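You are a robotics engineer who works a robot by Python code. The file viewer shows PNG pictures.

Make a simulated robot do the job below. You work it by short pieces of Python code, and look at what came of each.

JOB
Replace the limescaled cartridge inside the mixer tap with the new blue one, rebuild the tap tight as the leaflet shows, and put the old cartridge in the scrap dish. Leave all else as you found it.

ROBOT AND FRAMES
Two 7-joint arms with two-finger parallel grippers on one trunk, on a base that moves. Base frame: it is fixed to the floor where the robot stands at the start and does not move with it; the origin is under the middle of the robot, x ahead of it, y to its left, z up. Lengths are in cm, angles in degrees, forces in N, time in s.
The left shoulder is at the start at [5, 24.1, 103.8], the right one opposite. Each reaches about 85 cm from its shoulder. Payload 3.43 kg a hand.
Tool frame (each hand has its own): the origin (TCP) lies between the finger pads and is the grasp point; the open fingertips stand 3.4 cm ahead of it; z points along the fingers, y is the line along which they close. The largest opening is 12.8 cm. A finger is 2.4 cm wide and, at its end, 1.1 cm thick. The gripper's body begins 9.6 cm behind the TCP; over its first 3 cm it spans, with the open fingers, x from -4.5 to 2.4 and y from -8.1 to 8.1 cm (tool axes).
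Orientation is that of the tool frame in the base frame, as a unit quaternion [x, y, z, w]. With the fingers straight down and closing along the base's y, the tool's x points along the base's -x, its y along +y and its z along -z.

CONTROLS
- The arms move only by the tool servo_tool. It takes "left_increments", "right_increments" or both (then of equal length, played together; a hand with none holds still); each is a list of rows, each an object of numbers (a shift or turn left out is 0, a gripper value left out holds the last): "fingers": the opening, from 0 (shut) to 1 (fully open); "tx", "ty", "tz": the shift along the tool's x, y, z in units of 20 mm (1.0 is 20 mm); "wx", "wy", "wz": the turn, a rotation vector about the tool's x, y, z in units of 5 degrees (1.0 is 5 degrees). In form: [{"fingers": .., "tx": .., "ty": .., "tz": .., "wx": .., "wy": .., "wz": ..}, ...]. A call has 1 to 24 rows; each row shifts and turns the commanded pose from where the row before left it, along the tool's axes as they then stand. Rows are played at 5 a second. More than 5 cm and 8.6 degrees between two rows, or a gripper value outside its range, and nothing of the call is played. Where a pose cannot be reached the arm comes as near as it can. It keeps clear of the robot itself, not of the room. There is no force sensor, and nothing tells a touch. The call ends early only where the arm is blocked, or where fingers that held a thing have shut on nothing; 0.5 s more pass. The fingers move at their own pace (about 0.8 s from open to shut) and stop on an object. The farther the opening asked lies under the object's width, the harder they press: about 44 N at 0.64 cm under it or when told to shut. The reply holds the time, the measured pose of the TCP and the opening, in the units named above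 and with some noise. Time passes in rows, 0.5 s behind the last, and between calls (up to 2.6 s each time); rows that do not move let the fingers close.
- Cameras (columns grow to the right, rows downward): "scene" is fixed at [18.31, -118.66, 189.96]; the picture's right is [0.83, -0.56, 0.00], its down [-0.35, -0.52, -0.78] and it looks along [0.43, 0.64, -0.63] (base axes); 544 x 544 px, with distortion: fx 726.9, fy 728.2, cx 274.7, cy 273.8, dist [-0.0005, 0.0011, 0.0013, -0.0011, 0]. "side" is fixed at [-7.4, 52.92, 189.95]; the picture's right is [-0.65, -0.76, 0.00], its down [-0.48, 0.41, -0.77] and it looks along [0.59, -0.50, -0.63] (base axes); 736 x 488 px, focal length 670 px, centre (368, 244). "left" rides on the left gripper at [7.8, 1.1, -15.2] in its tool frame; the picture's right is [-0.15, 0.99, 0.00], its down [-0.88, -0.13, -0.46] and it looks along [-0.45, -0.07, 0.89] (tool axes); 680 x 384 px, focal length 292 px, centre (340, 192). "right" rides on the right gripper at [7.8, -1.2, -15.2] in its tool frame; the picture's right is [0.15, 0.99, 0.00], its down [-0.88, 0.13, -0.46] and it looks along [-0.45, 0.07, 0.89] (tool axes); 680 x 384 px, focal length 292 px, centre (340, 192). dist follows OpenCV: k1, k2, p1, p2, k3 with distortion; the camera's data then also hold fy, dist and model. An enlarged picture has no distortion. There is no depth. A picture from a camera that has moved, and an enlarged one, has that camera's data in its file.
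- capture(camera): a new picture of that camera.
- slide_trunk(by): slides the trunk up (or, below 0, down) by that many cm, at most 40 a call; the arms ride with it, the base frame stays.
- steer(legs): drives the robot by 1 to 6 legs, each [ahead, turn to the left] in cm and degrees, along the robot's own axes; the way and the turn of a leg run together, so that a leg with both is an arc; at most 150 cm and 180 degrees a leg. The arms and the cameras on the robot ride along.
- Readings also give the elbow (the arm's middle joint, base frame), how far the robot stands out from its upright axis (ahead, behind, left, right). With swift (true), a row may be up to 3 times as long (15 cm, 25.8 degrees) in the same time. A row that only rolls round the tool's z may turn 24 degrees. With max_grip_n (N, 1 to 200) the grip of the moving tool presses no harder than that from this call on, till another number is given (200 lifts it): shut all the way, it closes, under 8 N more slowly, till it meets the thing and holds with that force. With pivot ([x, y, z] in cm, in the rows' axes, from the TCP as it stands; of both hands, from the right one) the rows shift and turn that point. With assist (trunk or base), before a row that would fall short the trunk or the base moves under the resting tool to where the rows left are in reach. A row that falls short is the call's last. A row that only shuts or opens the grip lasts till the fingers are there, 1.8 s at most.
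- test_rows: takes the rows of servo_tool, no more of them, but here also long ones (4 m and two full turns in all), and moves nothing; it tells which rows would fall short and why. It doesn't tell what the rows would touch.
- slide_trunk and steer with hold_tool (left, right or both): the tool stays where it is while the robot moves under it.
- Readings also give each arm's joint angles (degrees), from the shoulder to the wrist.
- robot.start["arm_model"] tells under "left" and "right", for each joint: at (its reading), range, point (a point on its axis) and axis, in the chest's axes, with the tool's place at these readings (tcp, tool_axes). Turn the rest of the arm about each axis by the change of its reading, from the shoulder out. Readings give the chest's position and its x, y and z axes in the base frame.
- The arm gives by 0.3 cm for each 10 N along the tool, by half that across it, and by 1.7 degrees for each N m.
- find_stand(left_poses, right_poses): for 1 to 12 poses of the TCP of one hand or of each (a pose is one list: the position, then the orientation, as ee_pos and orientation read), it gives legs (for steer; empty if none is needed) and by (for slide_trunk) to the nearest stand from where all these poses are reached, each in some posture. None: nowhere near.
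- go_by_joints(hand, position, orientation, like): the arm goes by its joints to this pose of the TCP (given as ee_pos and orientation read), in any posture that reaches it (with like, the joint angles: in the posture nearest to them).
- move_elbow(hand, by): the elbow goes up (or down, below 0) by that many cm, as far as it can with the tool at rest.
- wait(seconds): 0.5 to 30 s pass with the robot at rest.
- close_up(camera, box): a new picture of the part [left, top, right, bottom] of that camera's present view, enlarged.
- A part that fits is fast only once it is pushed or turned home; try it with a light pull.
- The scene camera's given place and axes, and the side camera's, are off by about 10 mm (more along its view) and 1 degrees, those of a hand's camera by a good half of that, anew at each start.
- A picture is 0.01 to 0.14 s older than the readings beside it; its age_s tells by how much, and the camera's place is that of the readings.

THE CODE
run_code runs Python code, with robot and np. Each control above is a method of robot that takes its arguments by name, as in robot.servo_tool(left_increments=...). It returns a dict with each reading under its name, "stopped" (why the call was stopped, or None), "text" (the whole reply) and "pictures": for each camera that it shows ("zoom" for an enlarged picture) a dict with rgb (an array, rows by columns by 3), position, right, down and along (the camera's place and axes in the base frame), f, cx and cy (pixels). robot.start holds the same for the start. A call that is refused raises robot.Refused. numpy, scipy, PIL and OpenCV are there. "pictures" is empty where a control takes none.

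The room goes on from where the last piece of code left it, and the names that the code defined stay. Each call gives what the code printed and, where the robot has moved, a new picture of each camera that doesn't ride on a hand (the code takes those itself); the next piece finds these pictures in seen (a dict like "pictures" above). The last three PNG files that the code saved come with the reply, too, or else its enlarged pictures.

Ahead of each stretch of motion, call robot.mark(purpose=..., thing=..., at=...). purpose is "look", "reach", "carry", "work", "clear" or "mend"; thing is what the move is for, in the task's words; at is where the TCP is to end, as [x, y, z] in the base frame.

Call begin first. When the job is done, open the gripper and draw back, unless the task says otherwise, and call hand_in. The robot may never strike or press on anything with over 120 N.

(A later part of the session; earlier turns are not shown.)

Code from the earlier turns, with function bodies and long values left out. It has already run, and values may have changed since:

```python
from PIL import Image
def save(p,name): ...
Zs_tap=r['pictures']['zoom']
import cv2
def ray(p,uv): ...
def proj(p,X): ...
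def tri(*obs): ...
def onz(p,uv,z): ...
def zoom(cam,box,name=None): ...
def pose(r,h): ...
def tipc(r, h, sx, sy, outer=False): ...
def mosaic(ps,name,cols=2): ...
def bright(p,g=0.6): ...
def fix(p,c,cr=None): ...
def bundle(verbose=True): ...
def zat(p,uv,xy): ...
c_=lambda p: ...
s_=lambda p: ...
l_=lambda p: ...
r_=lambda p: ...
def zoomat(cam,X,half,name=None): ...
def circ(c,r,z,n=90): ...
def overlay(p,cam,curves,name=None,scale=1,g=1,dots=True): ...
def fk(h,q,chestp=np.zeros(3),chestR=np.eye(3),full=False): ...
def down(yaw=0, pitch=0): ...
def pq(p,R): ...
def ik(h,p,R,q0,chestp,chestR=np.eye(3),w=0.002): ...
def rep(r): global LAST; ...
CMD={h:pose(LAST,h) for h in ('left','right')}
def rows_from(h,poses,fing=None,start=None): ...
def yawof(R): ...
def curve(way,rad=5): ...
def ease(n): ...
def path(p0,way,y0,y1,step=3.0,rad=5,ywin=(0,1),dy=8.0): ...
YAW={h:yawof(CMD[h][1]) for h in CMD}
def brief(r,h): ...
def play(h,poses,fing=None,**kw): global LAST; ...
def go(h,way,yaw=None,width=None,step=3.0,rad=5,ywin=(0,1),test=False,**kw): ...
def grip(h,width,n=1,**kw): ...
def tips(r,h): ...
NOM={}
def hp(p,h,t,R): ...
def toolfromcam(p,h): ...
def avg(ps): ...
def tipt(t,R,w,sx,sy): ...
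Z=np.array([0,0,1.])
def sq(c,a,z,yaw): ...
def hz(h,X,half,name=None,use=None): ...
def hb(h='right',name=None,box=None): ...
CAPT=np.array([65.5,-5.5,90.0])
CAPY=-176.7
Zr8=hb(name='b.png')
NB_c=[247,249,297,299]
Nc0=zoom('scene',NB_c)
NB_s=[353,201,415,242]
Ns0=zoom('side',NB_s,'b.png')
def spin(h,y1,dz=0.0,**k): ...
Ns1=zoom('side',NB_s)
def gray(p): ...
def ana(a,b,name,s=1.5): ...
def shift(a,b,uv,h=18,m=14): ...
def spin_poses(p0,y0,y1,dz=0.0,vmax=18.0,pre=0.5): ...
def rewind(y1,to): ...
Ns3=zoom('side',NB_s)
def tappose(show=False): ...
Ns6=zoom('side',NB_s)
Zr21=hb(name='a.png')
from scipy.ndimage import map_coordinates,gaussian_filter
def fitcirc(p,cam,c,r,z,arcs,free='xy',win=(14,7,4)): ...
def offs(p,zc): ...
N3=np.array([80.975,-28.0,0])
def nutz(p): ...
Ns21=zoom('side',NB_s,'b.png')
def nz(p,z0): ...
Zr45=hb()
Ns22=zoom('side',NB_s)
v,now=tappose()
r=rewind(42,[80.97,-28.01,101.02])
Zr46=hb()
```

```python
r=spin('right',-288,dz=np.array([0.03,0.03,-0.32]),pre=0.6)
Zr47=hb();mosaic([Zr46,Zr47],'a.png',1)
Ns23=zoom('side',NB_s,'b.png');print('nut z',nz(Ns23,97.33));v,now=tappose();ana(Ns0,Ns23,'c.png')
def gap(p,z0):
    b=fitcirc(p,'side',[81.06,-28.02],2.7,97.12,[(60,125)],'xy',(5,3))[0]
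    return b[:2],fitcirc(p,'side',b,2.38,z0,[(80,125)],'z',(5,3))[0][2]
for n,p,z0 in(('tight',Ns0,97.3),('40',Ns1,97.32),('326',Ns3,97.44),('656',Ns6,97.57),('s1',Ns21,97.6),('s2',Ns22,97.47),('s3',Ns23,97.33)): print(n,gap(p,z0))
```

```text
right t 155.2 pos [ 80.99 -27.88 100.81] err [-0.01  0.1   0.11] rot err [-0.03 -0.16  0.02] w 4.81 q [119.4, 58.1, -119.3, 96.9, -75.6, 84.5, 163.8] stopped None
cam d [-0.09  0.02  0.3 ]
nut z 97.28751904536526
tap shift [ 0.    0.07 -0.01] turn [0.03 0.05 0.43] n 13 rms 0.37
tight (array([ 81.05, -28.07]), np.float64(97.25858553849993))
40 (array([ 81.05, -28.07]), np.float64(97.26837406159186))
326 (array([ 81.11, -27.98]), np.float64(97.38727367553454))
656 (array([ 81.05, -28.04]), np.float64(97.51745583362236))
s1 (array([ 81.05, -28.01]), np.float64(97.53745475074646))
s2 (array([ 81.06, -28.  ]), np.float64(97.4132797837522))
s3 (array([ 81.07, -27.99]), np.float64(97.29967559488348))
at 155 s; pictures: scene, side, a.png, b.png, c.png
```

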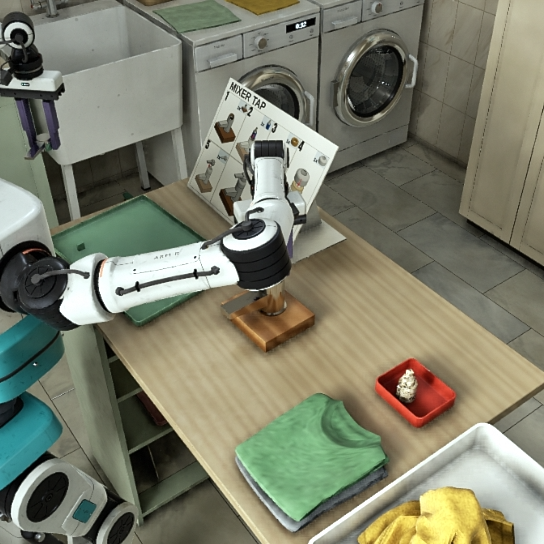

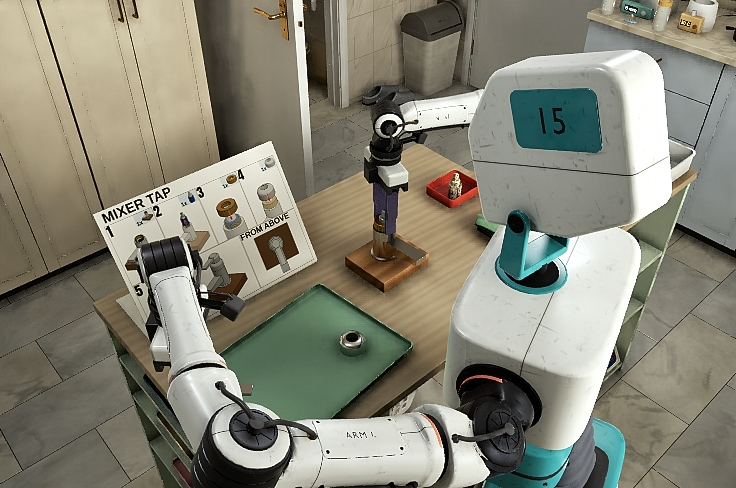

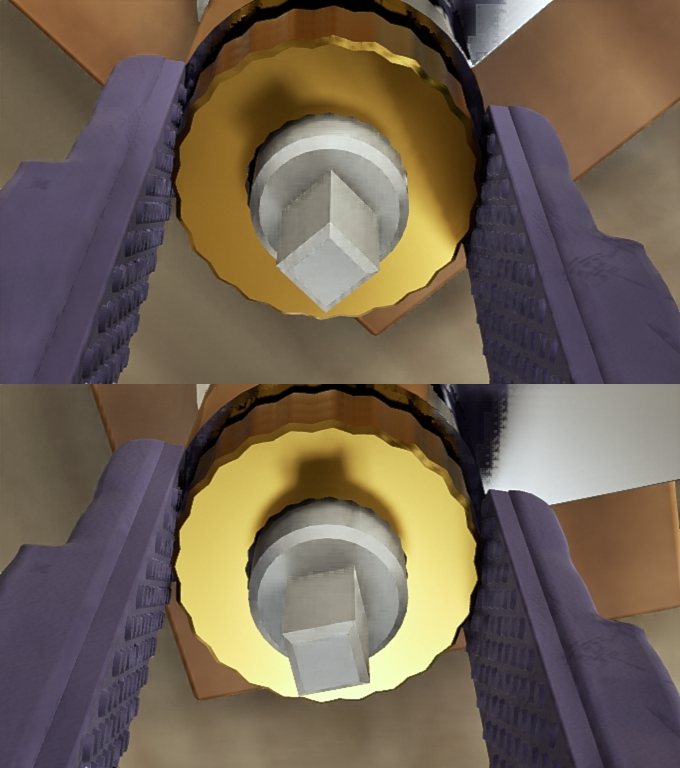

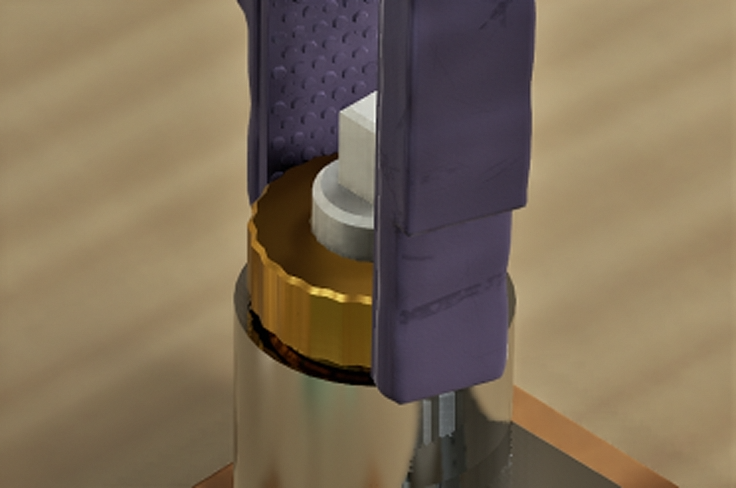

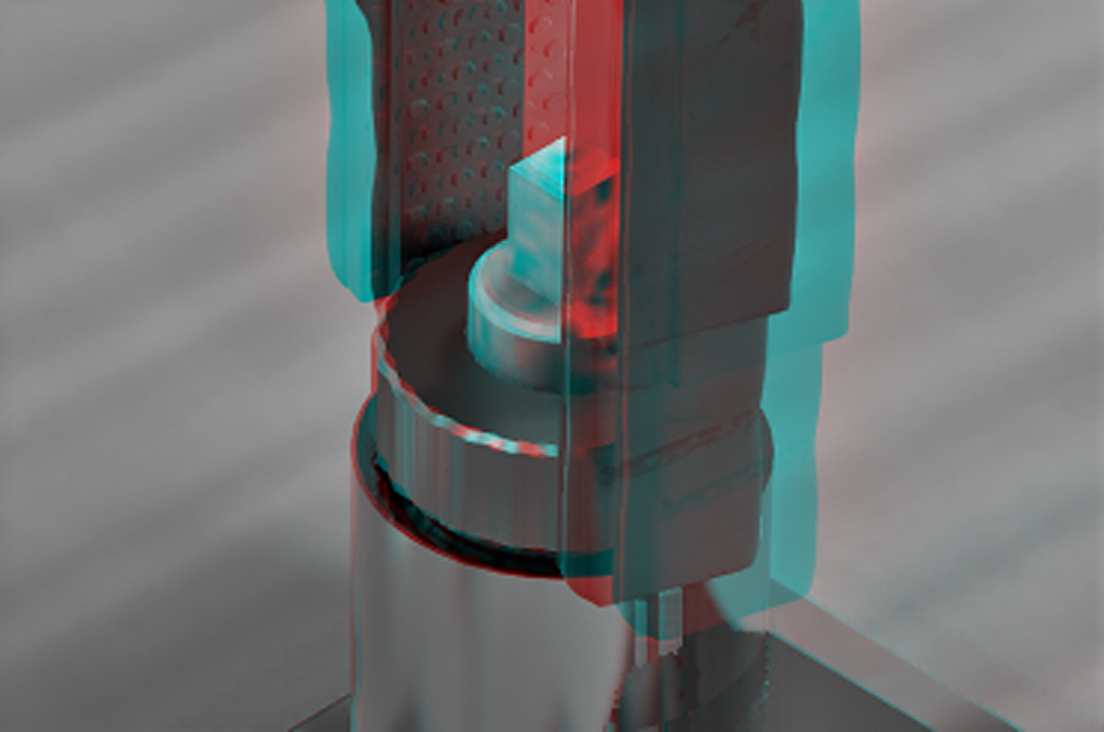

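```python
r=rewind(-110,[81.0,-27.98,100.88])
Zr48=hb()
assert not r['stopped']
N4=np.array([81.0,-27.98,0])
def tight_check():
    p=hb();v,now=tappose();e=np.degrees((pose(LAST,'right')[1]*CMD['right'][1].inv()).as_rotvec())[2];print('yaw',YAW['right'],'lag',round(e,2));return p,v,e
r=play('right',[(N4+Z*z,down(-110-a)) for z,a in((100.8,4),(100.7,12),(100.62,20),(100.62,32),(100.62,44),(100.62,56),(100.62,68),(100.6,76),(100.58,83),(100.56,88))]);YAW['right']=-198
Zr49,v,e=tight_check()
mosaic([Zr48,Zr49],'a.png',1);Ns24=zoom('side',NB_s,'b.png')
```

```text
right t 159.7 pos [ 80.98 -27.97 100.9 ] err [-0.02  0.01  0.02] rot err [-0.28 -0.2  -0.2 ] w 4.81 q [112.4, 59.5, -109.4, 96.7, -79.2, 89.0, -13.0] stopped None
cam d [-0.21  0.03  0.15]
right t 162.1 pos [ 80.98 -27.96 100.83] err [-0.02  0.02  0.27] rot err [-0.38 -0.17 -0.06] w 4.81 q [116.1, 58.8, -114.5, 96.6, -77.4, 86.9, 74.3] stopped None
cam d [-0.09  0.06  0.36]
tap shift [ 0.    0.07 -0.01] turn [0.   0.05 0.41] n 13 rms 0.38
yaw -198 lag -0.06
at 162 s; pictures: scene, side, a.png, b.png
```

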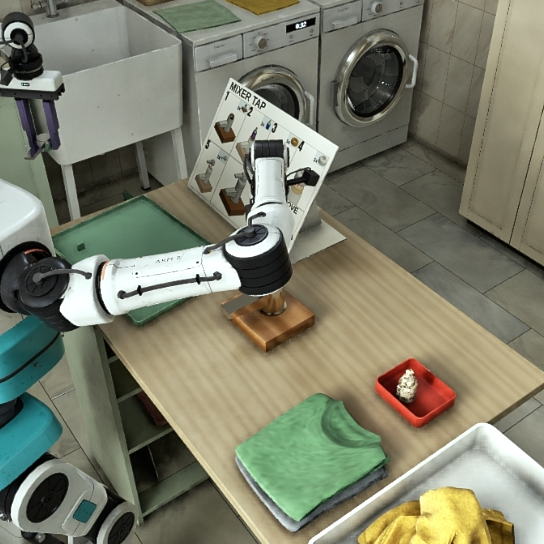

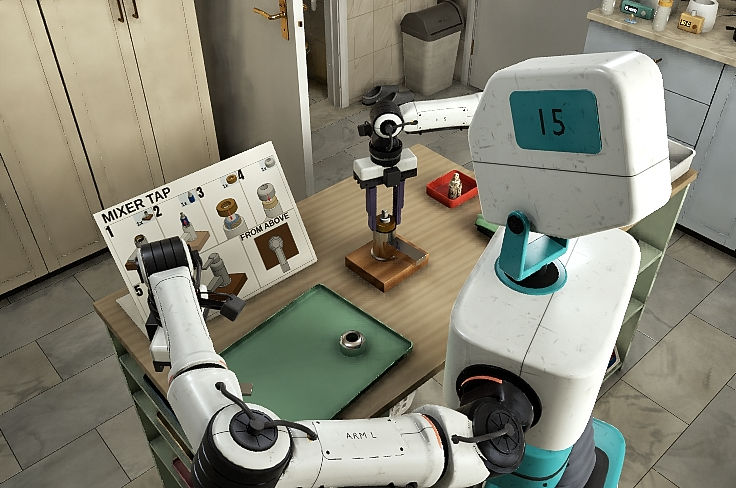

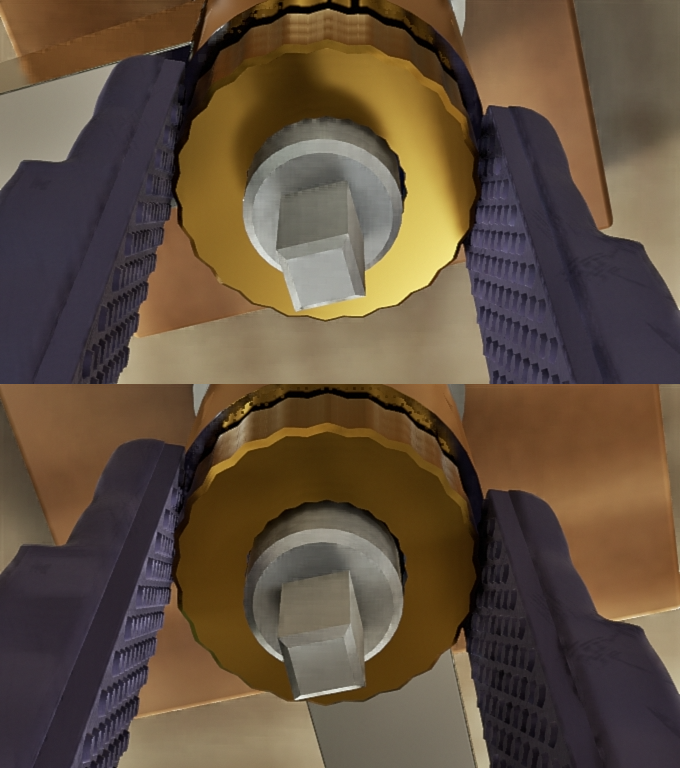

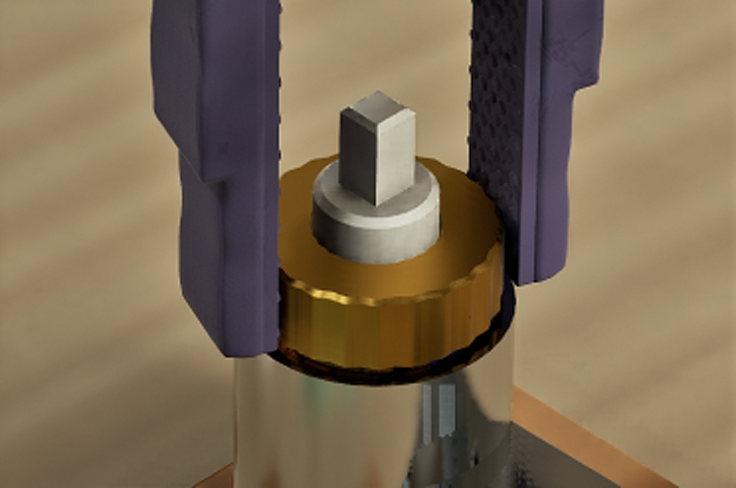

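```python
def knurl(p,zt,cam='right'):
    # phase of the nut's 24 ridges along its far edge, in the hand's frame
    c=p['position']-p['R'].apply(NOM['right']['position']) if 'R' in p else None
prev=Zr49
for i in range(4):
    y=YAW['right']
    r=play('right',[(N4+Z*100.52,down(y-a)) for a in(4,10,15)]);YAW['right']=y-15
    p,v,e=tight_check();s=shift(prev,p,(330,50),h=22,m=22);print('ridge shift',s)
    if r['stopped'] or e>0.7 or abs(v[5]-0.41)>1 or abs(s[0])>4: break
    prev=p
Zr50=p
mosaic([prev,Zr50],'a.png',1);Ns25=zoom('side',NB_s,'b.png');ana(Zs_tap,zoom('side',[325,190,465,300]),'c.png')
```

```text
right t 163.3 pos [ 80.96 -27.97 100.82] err [-0.04  0.01  0.3 ] rot err [-0.46 -0.34 -0.24] w 4.81 q [116.4, 58.6, -115.4, 96.7, -77.4, 86.4, 89.6] stopped None
cam d [-0.06  0.05  0.37]
tap shift [ 0.01  0.07 -0.01] turn [0.02 0.06 0.43] n 12 rms 0.38
yaw -213 lag -0.24
ridge shift [-0.35 -0.45  0.95]
right t 164.1 pos [ 80.96 -27.99 100.82] err [-0.04 -0.01  0.3 ] rot err [-0.3  -0.12  0.1 ] w 4.81 q [116.5, 58.6, -115.5, 96.5, -77.1, 86.4, 104.0] stopped None
cam d [-0.1   0.11  0.33]
tap shift [ 0.01  0.07 -0.01] turn [0.04 0.06 0.43] n 12 rms 0.38
yaw -228 lag 0.1
ridge shift [-0.45  0.15  0.95]
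right t 165.1 pos [ 80.94 -27.99 100.81] err [-0.06 -0.01  0.29] rot err [-0.53 -0.21  0.17] w 4.81 q [118.6, 58.0, -118.1, 96.6, -76.2, 85.5, 118.8] stopped None
cam d [-0.04  0.03  0.41]
tap shift [ 0.    0.07 -0.01] turn [0.03 0.05 0.43] n 13 rms 0.36
yaw -243 lag 0.17
ridge shift [ -3.25 -22.35  -0.15]
right t 165.9 pos [ 80.87 -27.85 100.91] err [-0.13  0.13  0.39] rot err [ 0.11 -0.23  0.66] w 4.79 q [118.7, 58.2, -118.2, 96.8, -75.9, 85.0, 133.4] stopped None
cam d [-0.11  0.37  0.28]
tap shift [ 0.01  0.07 -0.01] turn [0.04 0.05 0.42] n 13 rms 0.36
yaw -258 lag 0.66
ridge shift [-22.35 -10.85   0.85]
at 166 s; pictures: scene, side, a.png, b.png, c.png
```

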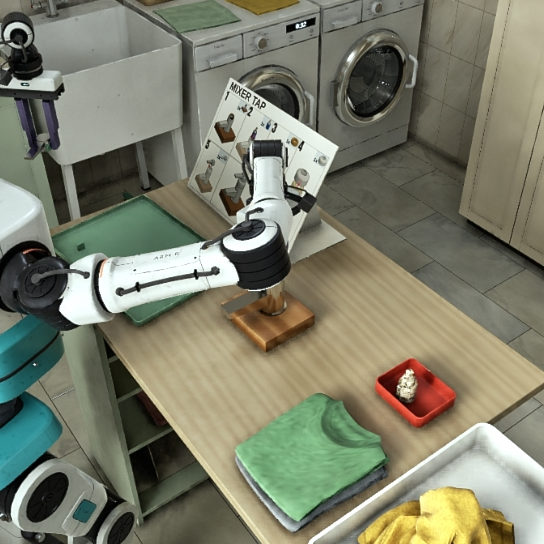

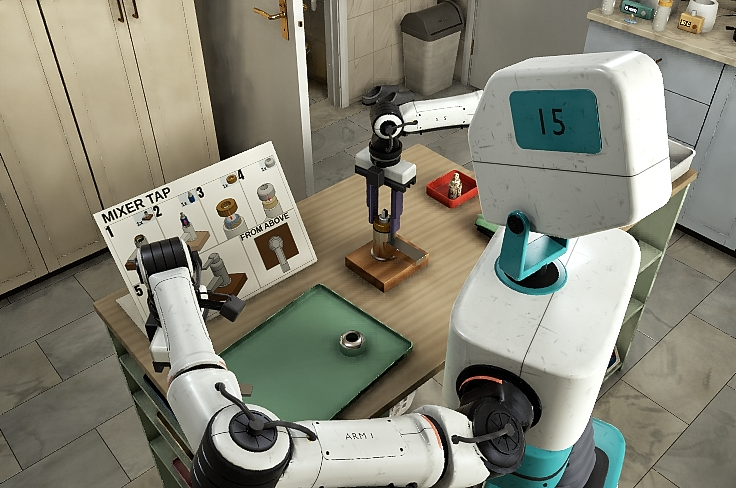

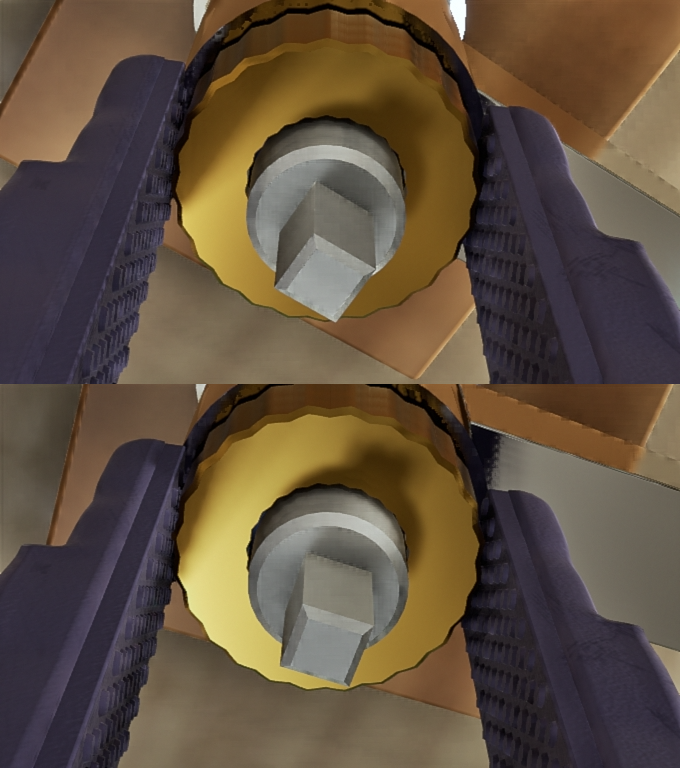

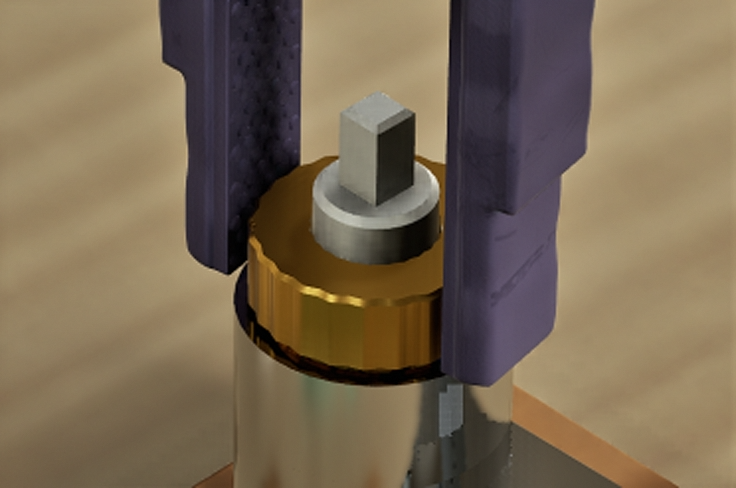

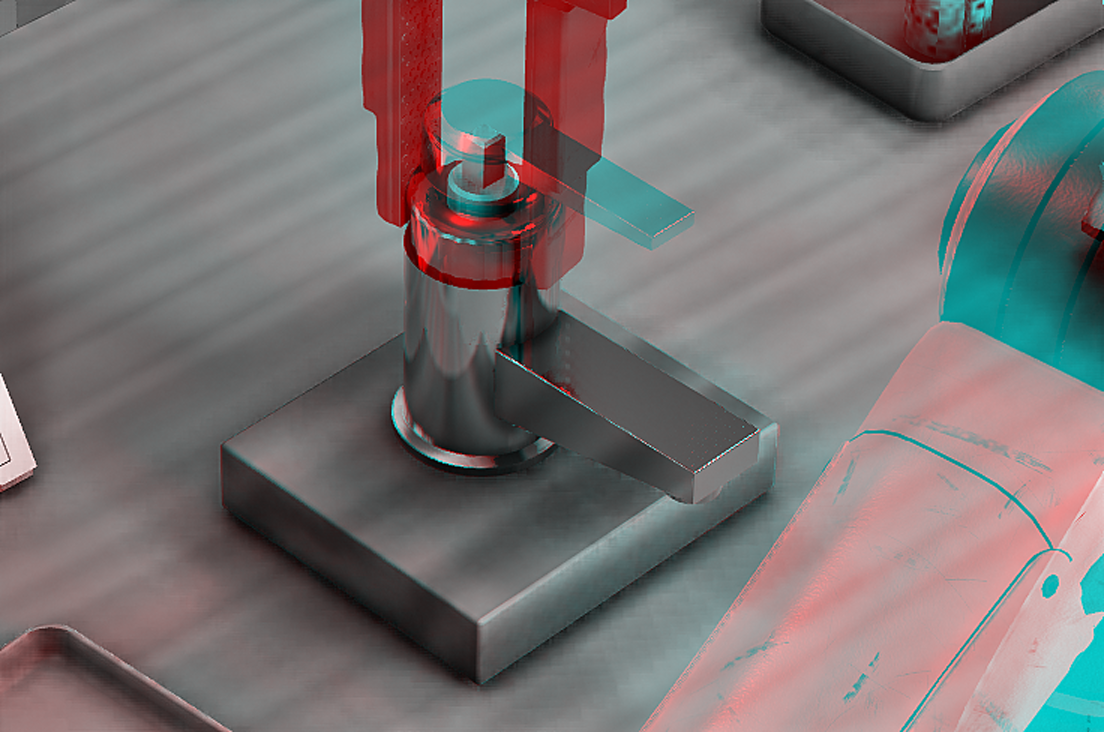

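```python
def outline(p,yaw,zt,arcs):
    c0=p['position']-down(yaw).apply(NOM['right']['position']);z=c0[2]+zt
    q=fix(p,'right');im=gaussian_filter(np.asarray(p['rgb']).astype(float),(.8,.8,0))
    a=np.radians(np.concatenate([np.arange(s,e,.5) for s,e in arcs])+yaw);rr=np.arange(2.0,2.75,.005)
    X=np.stack([c0[0]+np.outer(np.cos(a),rr),c0[1]+np.outer(np.sin(a),rr),np.full((len(a),len(rr)),z)],-1);G=proj(q,X)-.5
    I=np.stack([map_coordinates(im[...,k],[G[...,1],G[...,0]],order=1,mode='nearest') for k in range(3)],-1)
    return I.transpose(1,0,2).astype(np.uint8)
rows=[outline(p,y,-2.0,[(-180,180)]) for p,y in((Zr21,42),(Zr48,-110),(Zr49,-198),(prev,-243),(Zr50,-258))]
Image.fromarray(cv2.resize(np.concatenate(rows),None,fx=2,fy=1.2)).save('a.png')
for n,p,z0 in(('tight',Ns0,97.3),('40',Ns1,97.3),('s3',Ns23,97.3),('now',Ns25,97.28)): print(n,gap(p,z0))
ana(Ns1,Ns25,'b.png')
```

```text
tight (array([ 81.05, -28.07]), np.float64(97.25858553849993))
40 (array([ 81.05, -28.07]), np.float64(97.26866027136467))
s3 (array([ 81.07, -27.99]), np.float64(97.29946463067569))
now (array([ 81.07, -27.99]), np.float64(97.2617014545694))
at 166 s; pictures: a.png, b.png
```

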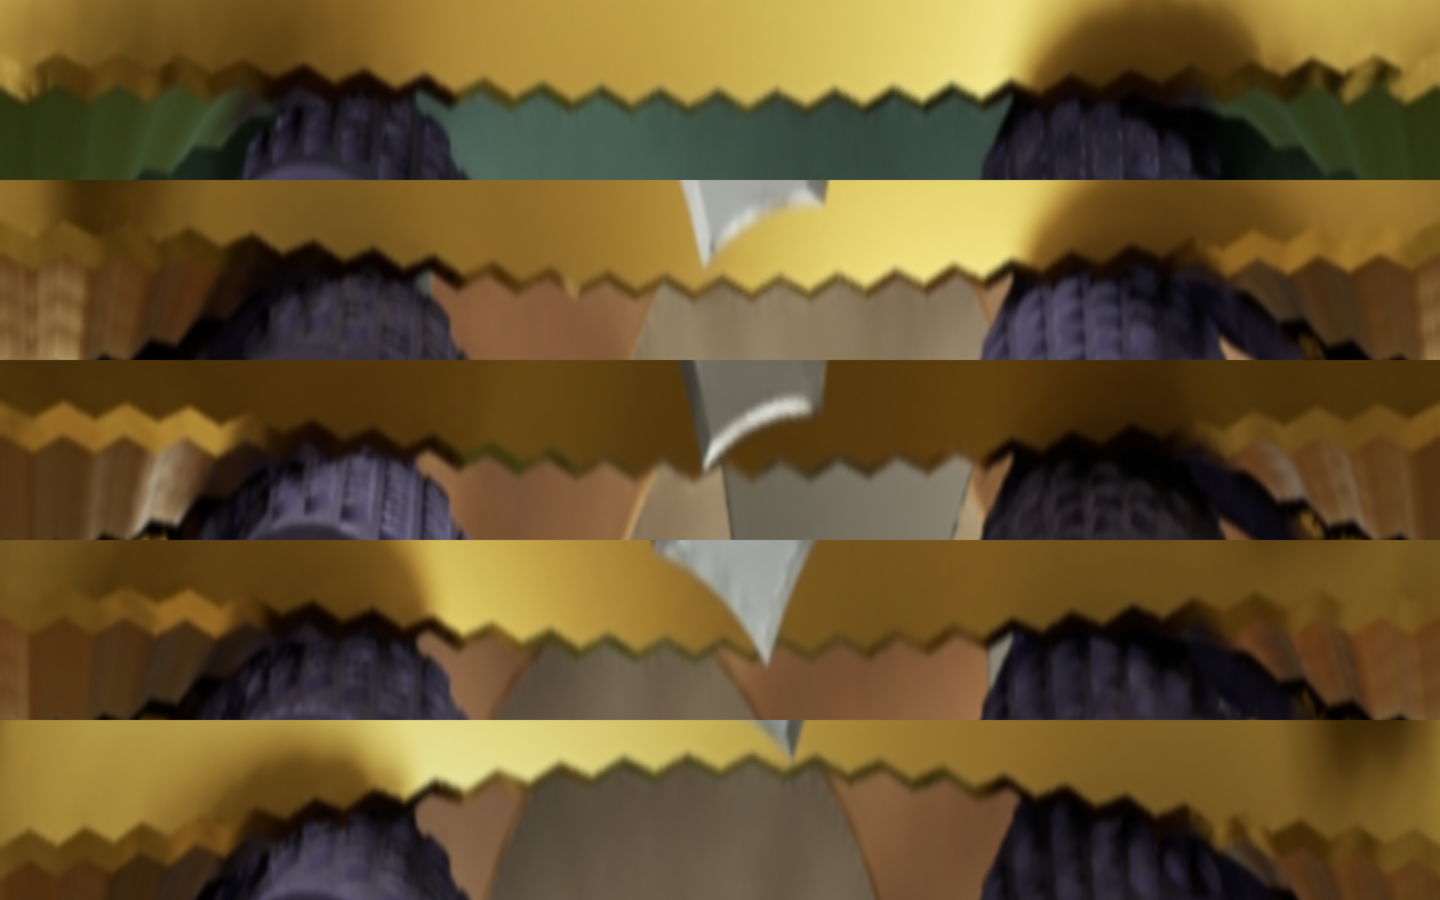

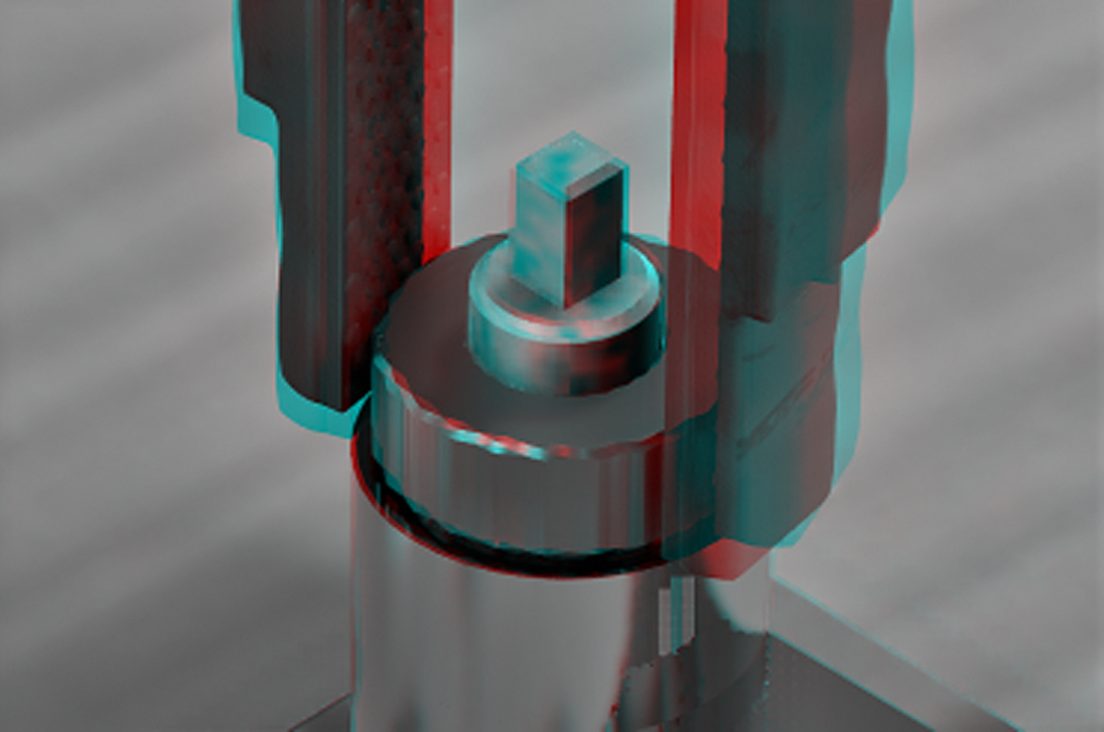

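```python
y=YAW['right']
r=play('right',[(N4+Z*100.6,down(y-a)) for a in(3,7,10)]);YAW['right']=y-10
Zr51,v,e=tight_check()
Ns26=zoom('side',NB_s);ana(Ns25,Ns26,'b.png',2)
rows=[outline(p,y,-2.0,[(-180,180)]) for p,y in((prev,-243),(Zr50,-258),(Zr51,-268))]
Image.fromarray(cv2.resize(np.concatenate(rows),None,fx=2,fy=1.2)).save('a.png')
print(shift(Ns25,Ns26,(340,320),h=30,m=25),shift(Ns25,Ns26,(390,335),h=30,m=25))
```

```text
right t 166.8 pos [ 80.91 -27.9  100.87] err [-0.09  0.08  0.27] rot err [ 0.09 -0.24  1.4 ] w 4.7 q [118.7, 58.2, -118.4, 96.8, -75.9, 84.8, 142.6] stopped None
cam d [-0.01  0.31  0.19]
tap shift [ 0.    0.07 -0.01] turn [0.03 0.05 0.42] n 13 rms 0.36
yaw -268 lag 1.4
[-3.75 -0.65  0.98] [-4.85 -0.65  0.87]
at 167 s; pictures: scene, side, b.png, a.png
```

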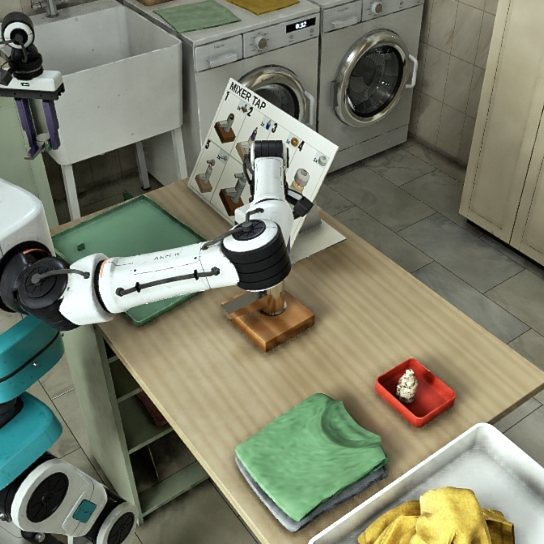

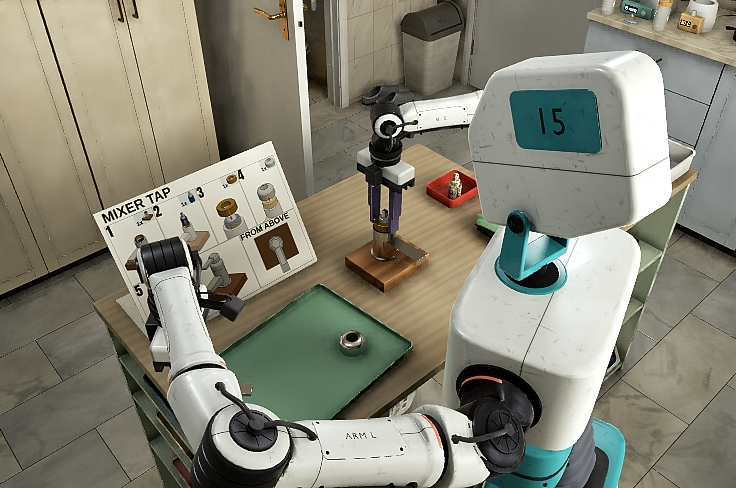

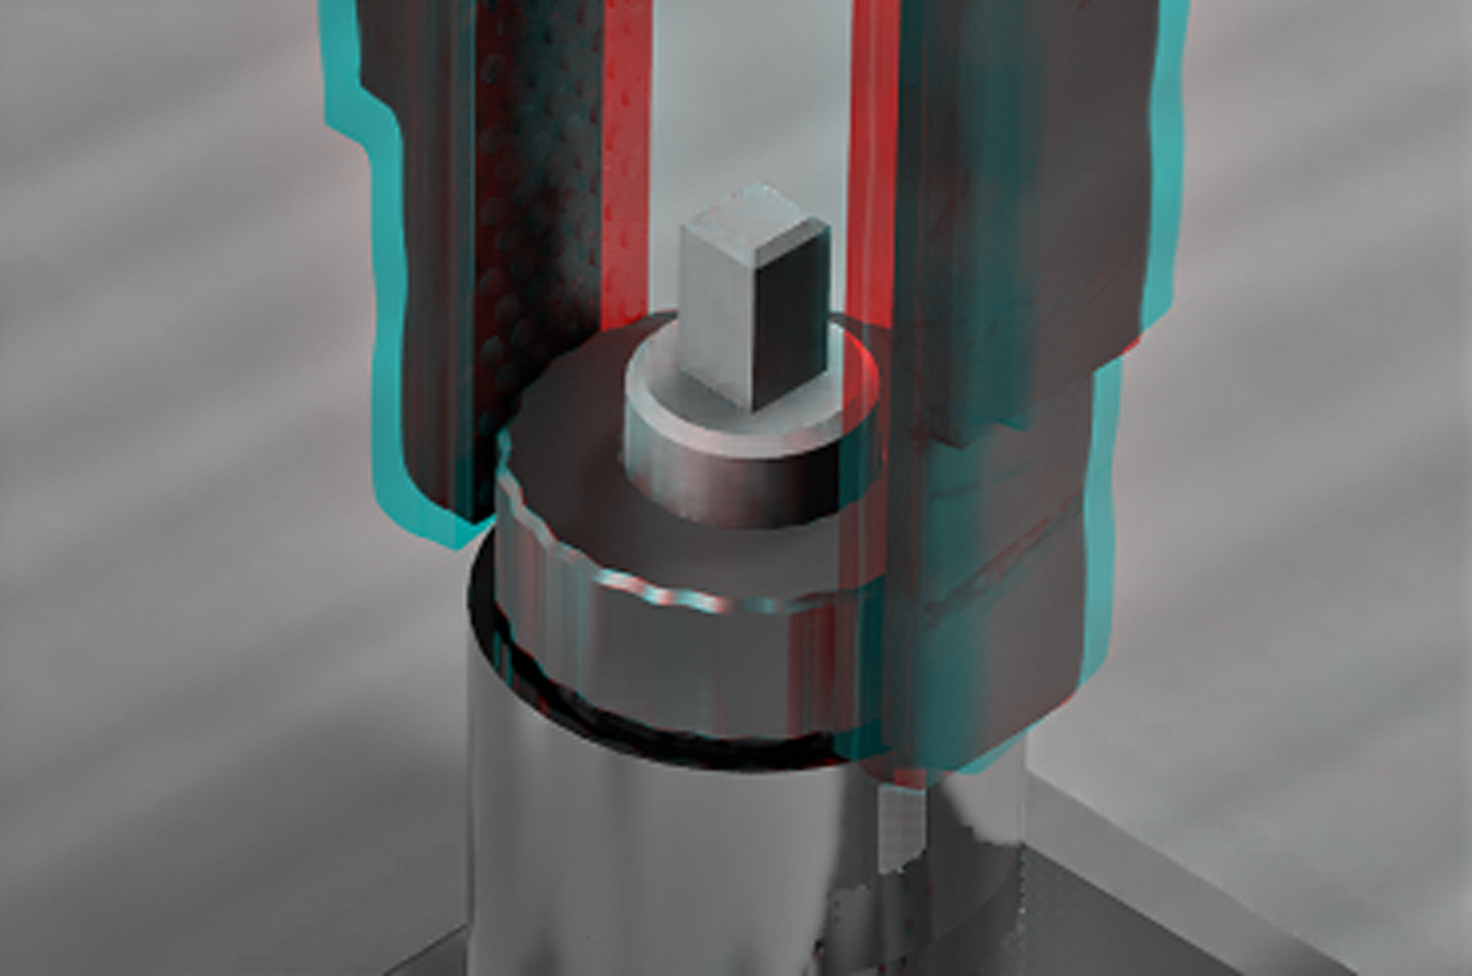

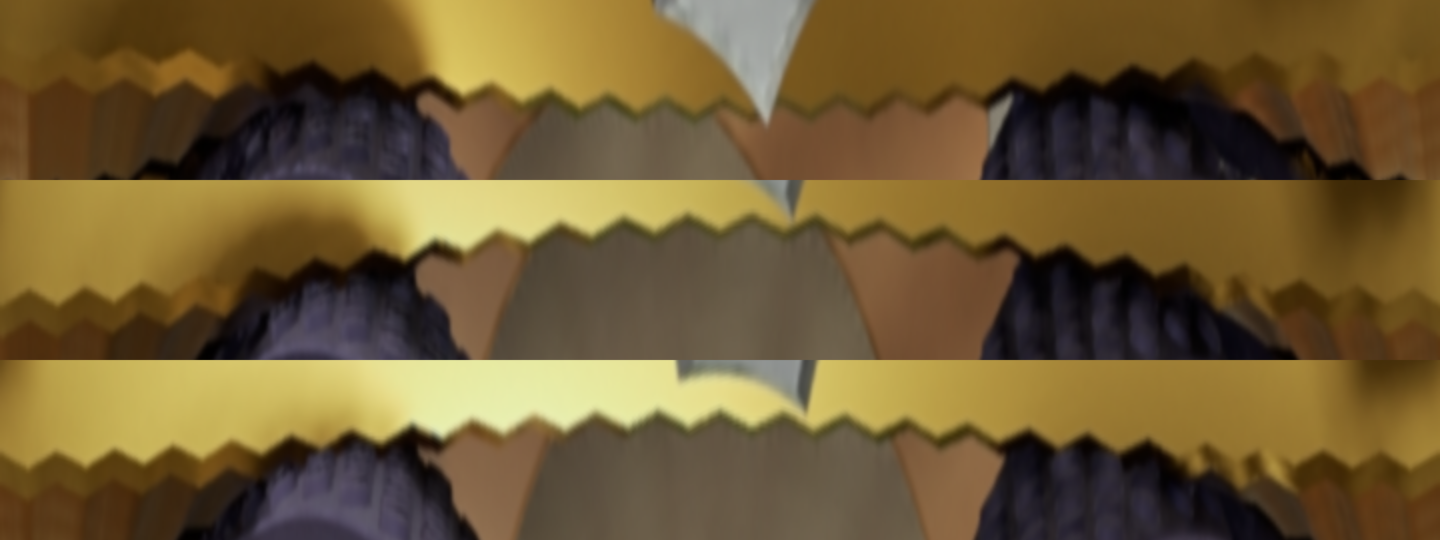

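```python
robot.mark(purpose='clear',thing='brass nut',at=[81,-28,107])
grip('right',7.0)
Ns27=zoom('side',NB_s);print('after release',shift(Ns26,Ns27,(340,320),h=30,m=25),gap(Ns27,97.28))
CP=CAPT+np.array([-.1,0,0.02])
robot.mark(purpose='reach',thing='tap cap',at=CP.tolist())
p0=CMD['right'][0]
r=go('right',[[p0[0],p0[1],110.5],[CP[0],CP[1],102],CP],CAPY,step=3.0,rad=4,ywin=(.15,.85))
Zr52=hb();ana(Zr8,Zr52,'a.png')
for p in(Zr8,Zr52): print(fitcirc(p,'right',CP,1.28,89.3,[(0,360)],'xyr',(12,5,3)))
Nc3=zoom('scene',NB_c);mosaic([Nc0,Nc3],'b.png');ana(Nc0,Nc3,'c.png')
```

```text
right t 167.5 pos [ 80.99 -27.85 100.66] err [-0.01  0.13  0.06] rot err [ 0.08 -0.08 -0.06] w 7.0 q [118.5, 58.3, -118.5, 97.0, -76.1, 84.6, 144.1] stopped None
after release [-0.55 -0.25  1.  ] (array([ 81.07, -27.99]), np.float64(97.25732155191355))
right t 171.7 pos [65.5  -5.48 89.95] err [ 0.1   0.02 -0.07] rot err [ 0.23  0.01 -0.09] w 7.0 q [100.9, 24.5, -112.2, 106.8, -85.3, 70.3, 98.0] stopped None
cam d [-0.18 -0.07  0.08]
(array([65.43, -5.52, 89.3 ,  1.29]), 0.25)
(array([65.41, -5.42, 89.3 ,  1.4 ]), 1.42)
at 172 s; pictures: scene, side, a.png, b.png, c.png
```

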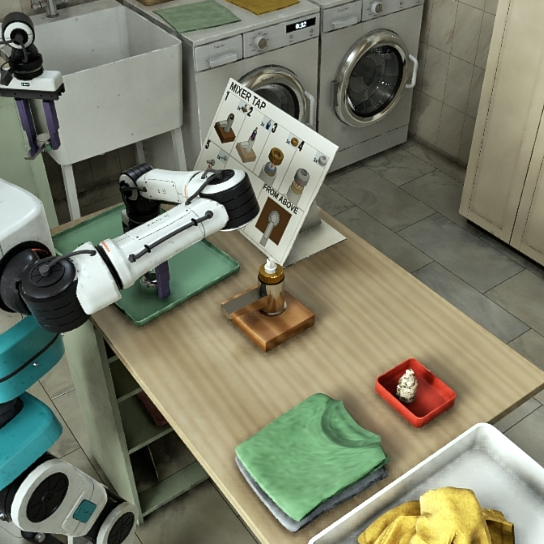

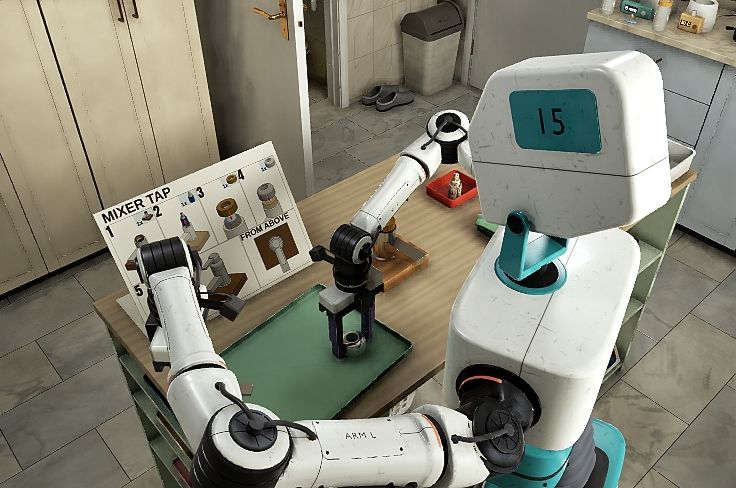

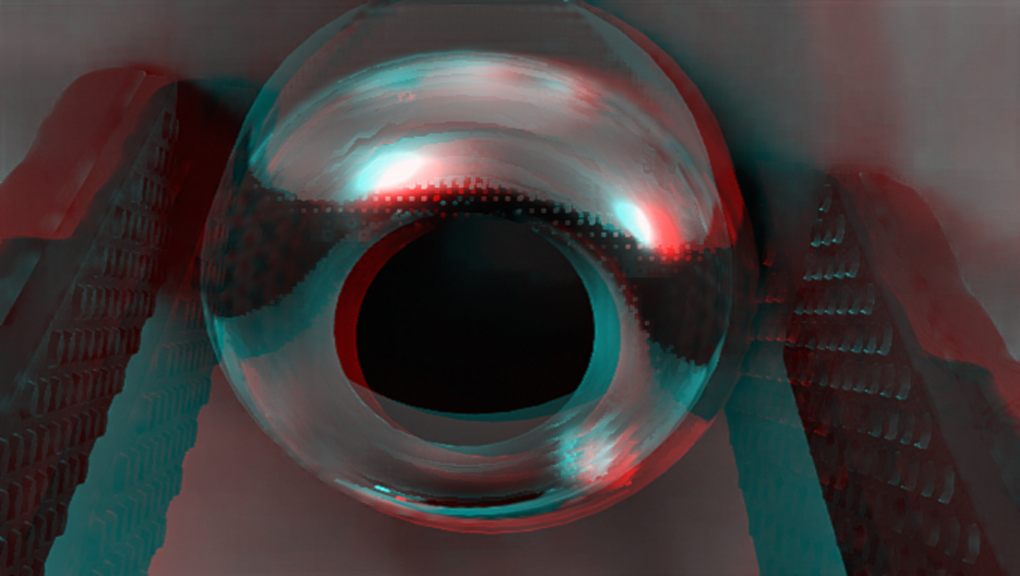

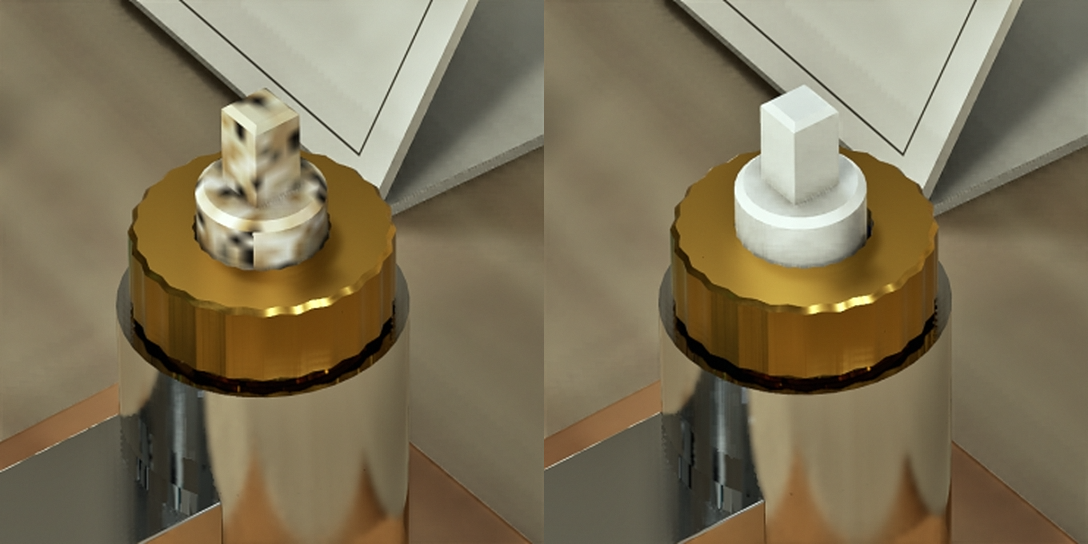

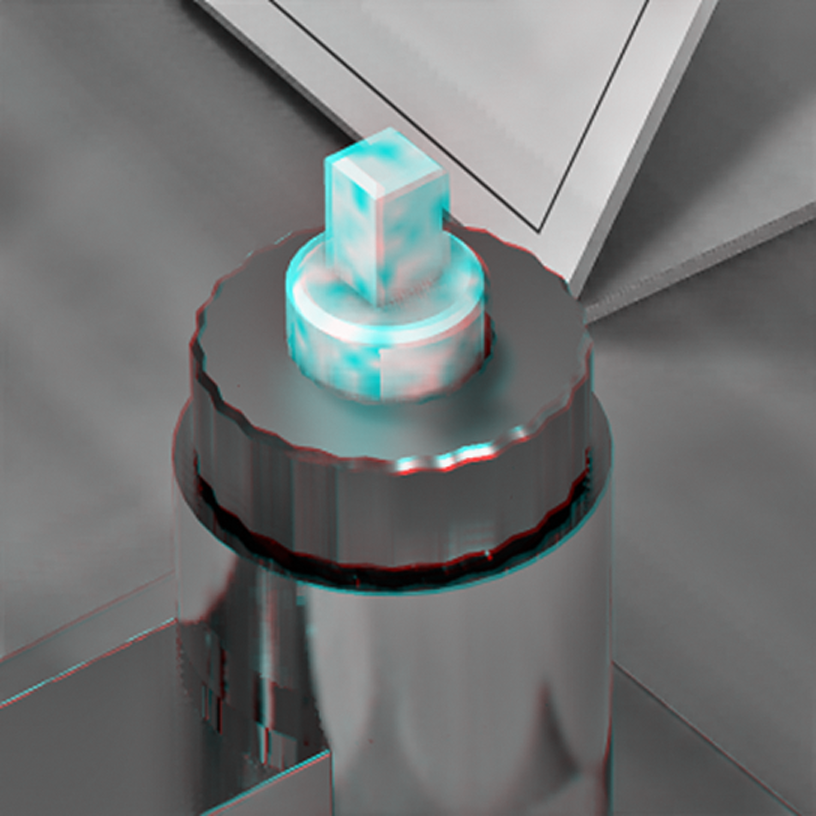

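```python
p1=CP+np.array([0.0,.21,0])
r=play('right',[(p1,down(CAPY))]*2,[None,0.0])
PC=np.array([81.0,-28.02,102.9])
robot.mark(purpose='carry',thing='tap cap',at=[81,-28,100.6])
r=go('right',[[p1[0],p1[1],104],[PC[0],PC[1],111],PC],CAPY,step=2.8,rad=4.2)
Zr53=hb();Zr54=hb(box=[262,95,402,174]);mosaic([Zr53,Zr54],'a.png',1)
Ns28=zoom('side',NB_s,'b.png')
H=fitcirc(Zr53,'right',PC,1.28,PC[2]-.7,[(0,360)],'xyr',(10,5,3));print('hole',H)
B=fitcirc(Zr54,'right',PC,2.69,97.12,[(-55,60)],'xy');print('ring',B)
Cb=fitcirc(Zr54,'right',PC,2.7,PC[2]-3.5,[(-55,60)],'xy',(8,4));print('cap bottom',Cb)
overlay(Zr54,'right',[circ(x[0],x[0][3],x[0][2],60) for x in(B,H,Cb)],'c.png',1.8);
```

```text
right t 172.9 pos [65.58 -5.17 90.02] err [0.18 0.12 0.  ] rot err [ 0.23  0.01 -0.09] w 5.29 q [100.8, 24.0, -112.0, 106.2, -85.2, 70.4, 98.0] stopped None
right t 177.1 pos [ 80.96 -27.93 102.81] err [-0.04  0.09 -0.09] rot err [-0.11 -0.   -0.21] w 5.29 q [113.2, 59.5, -107.1, 95.9, -78.2, 92.0, 53.3] stopped None
cam d [-0.3   0.01  0.09]
cam d [-0.3   0.01  0.09]
hole (array([ 80.95, -28.01, 102.2 ,   1.27]), 0.01)
ring (array([ 81.02, -28.01,  97.12,   2.69]), 0.22)
cap bottom (array([ 80.94, -28.02,  99.4 ,   2.7 ]), 0.26)
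at 177 s; pictures: scene, side, a.png, b.png, c.png
```

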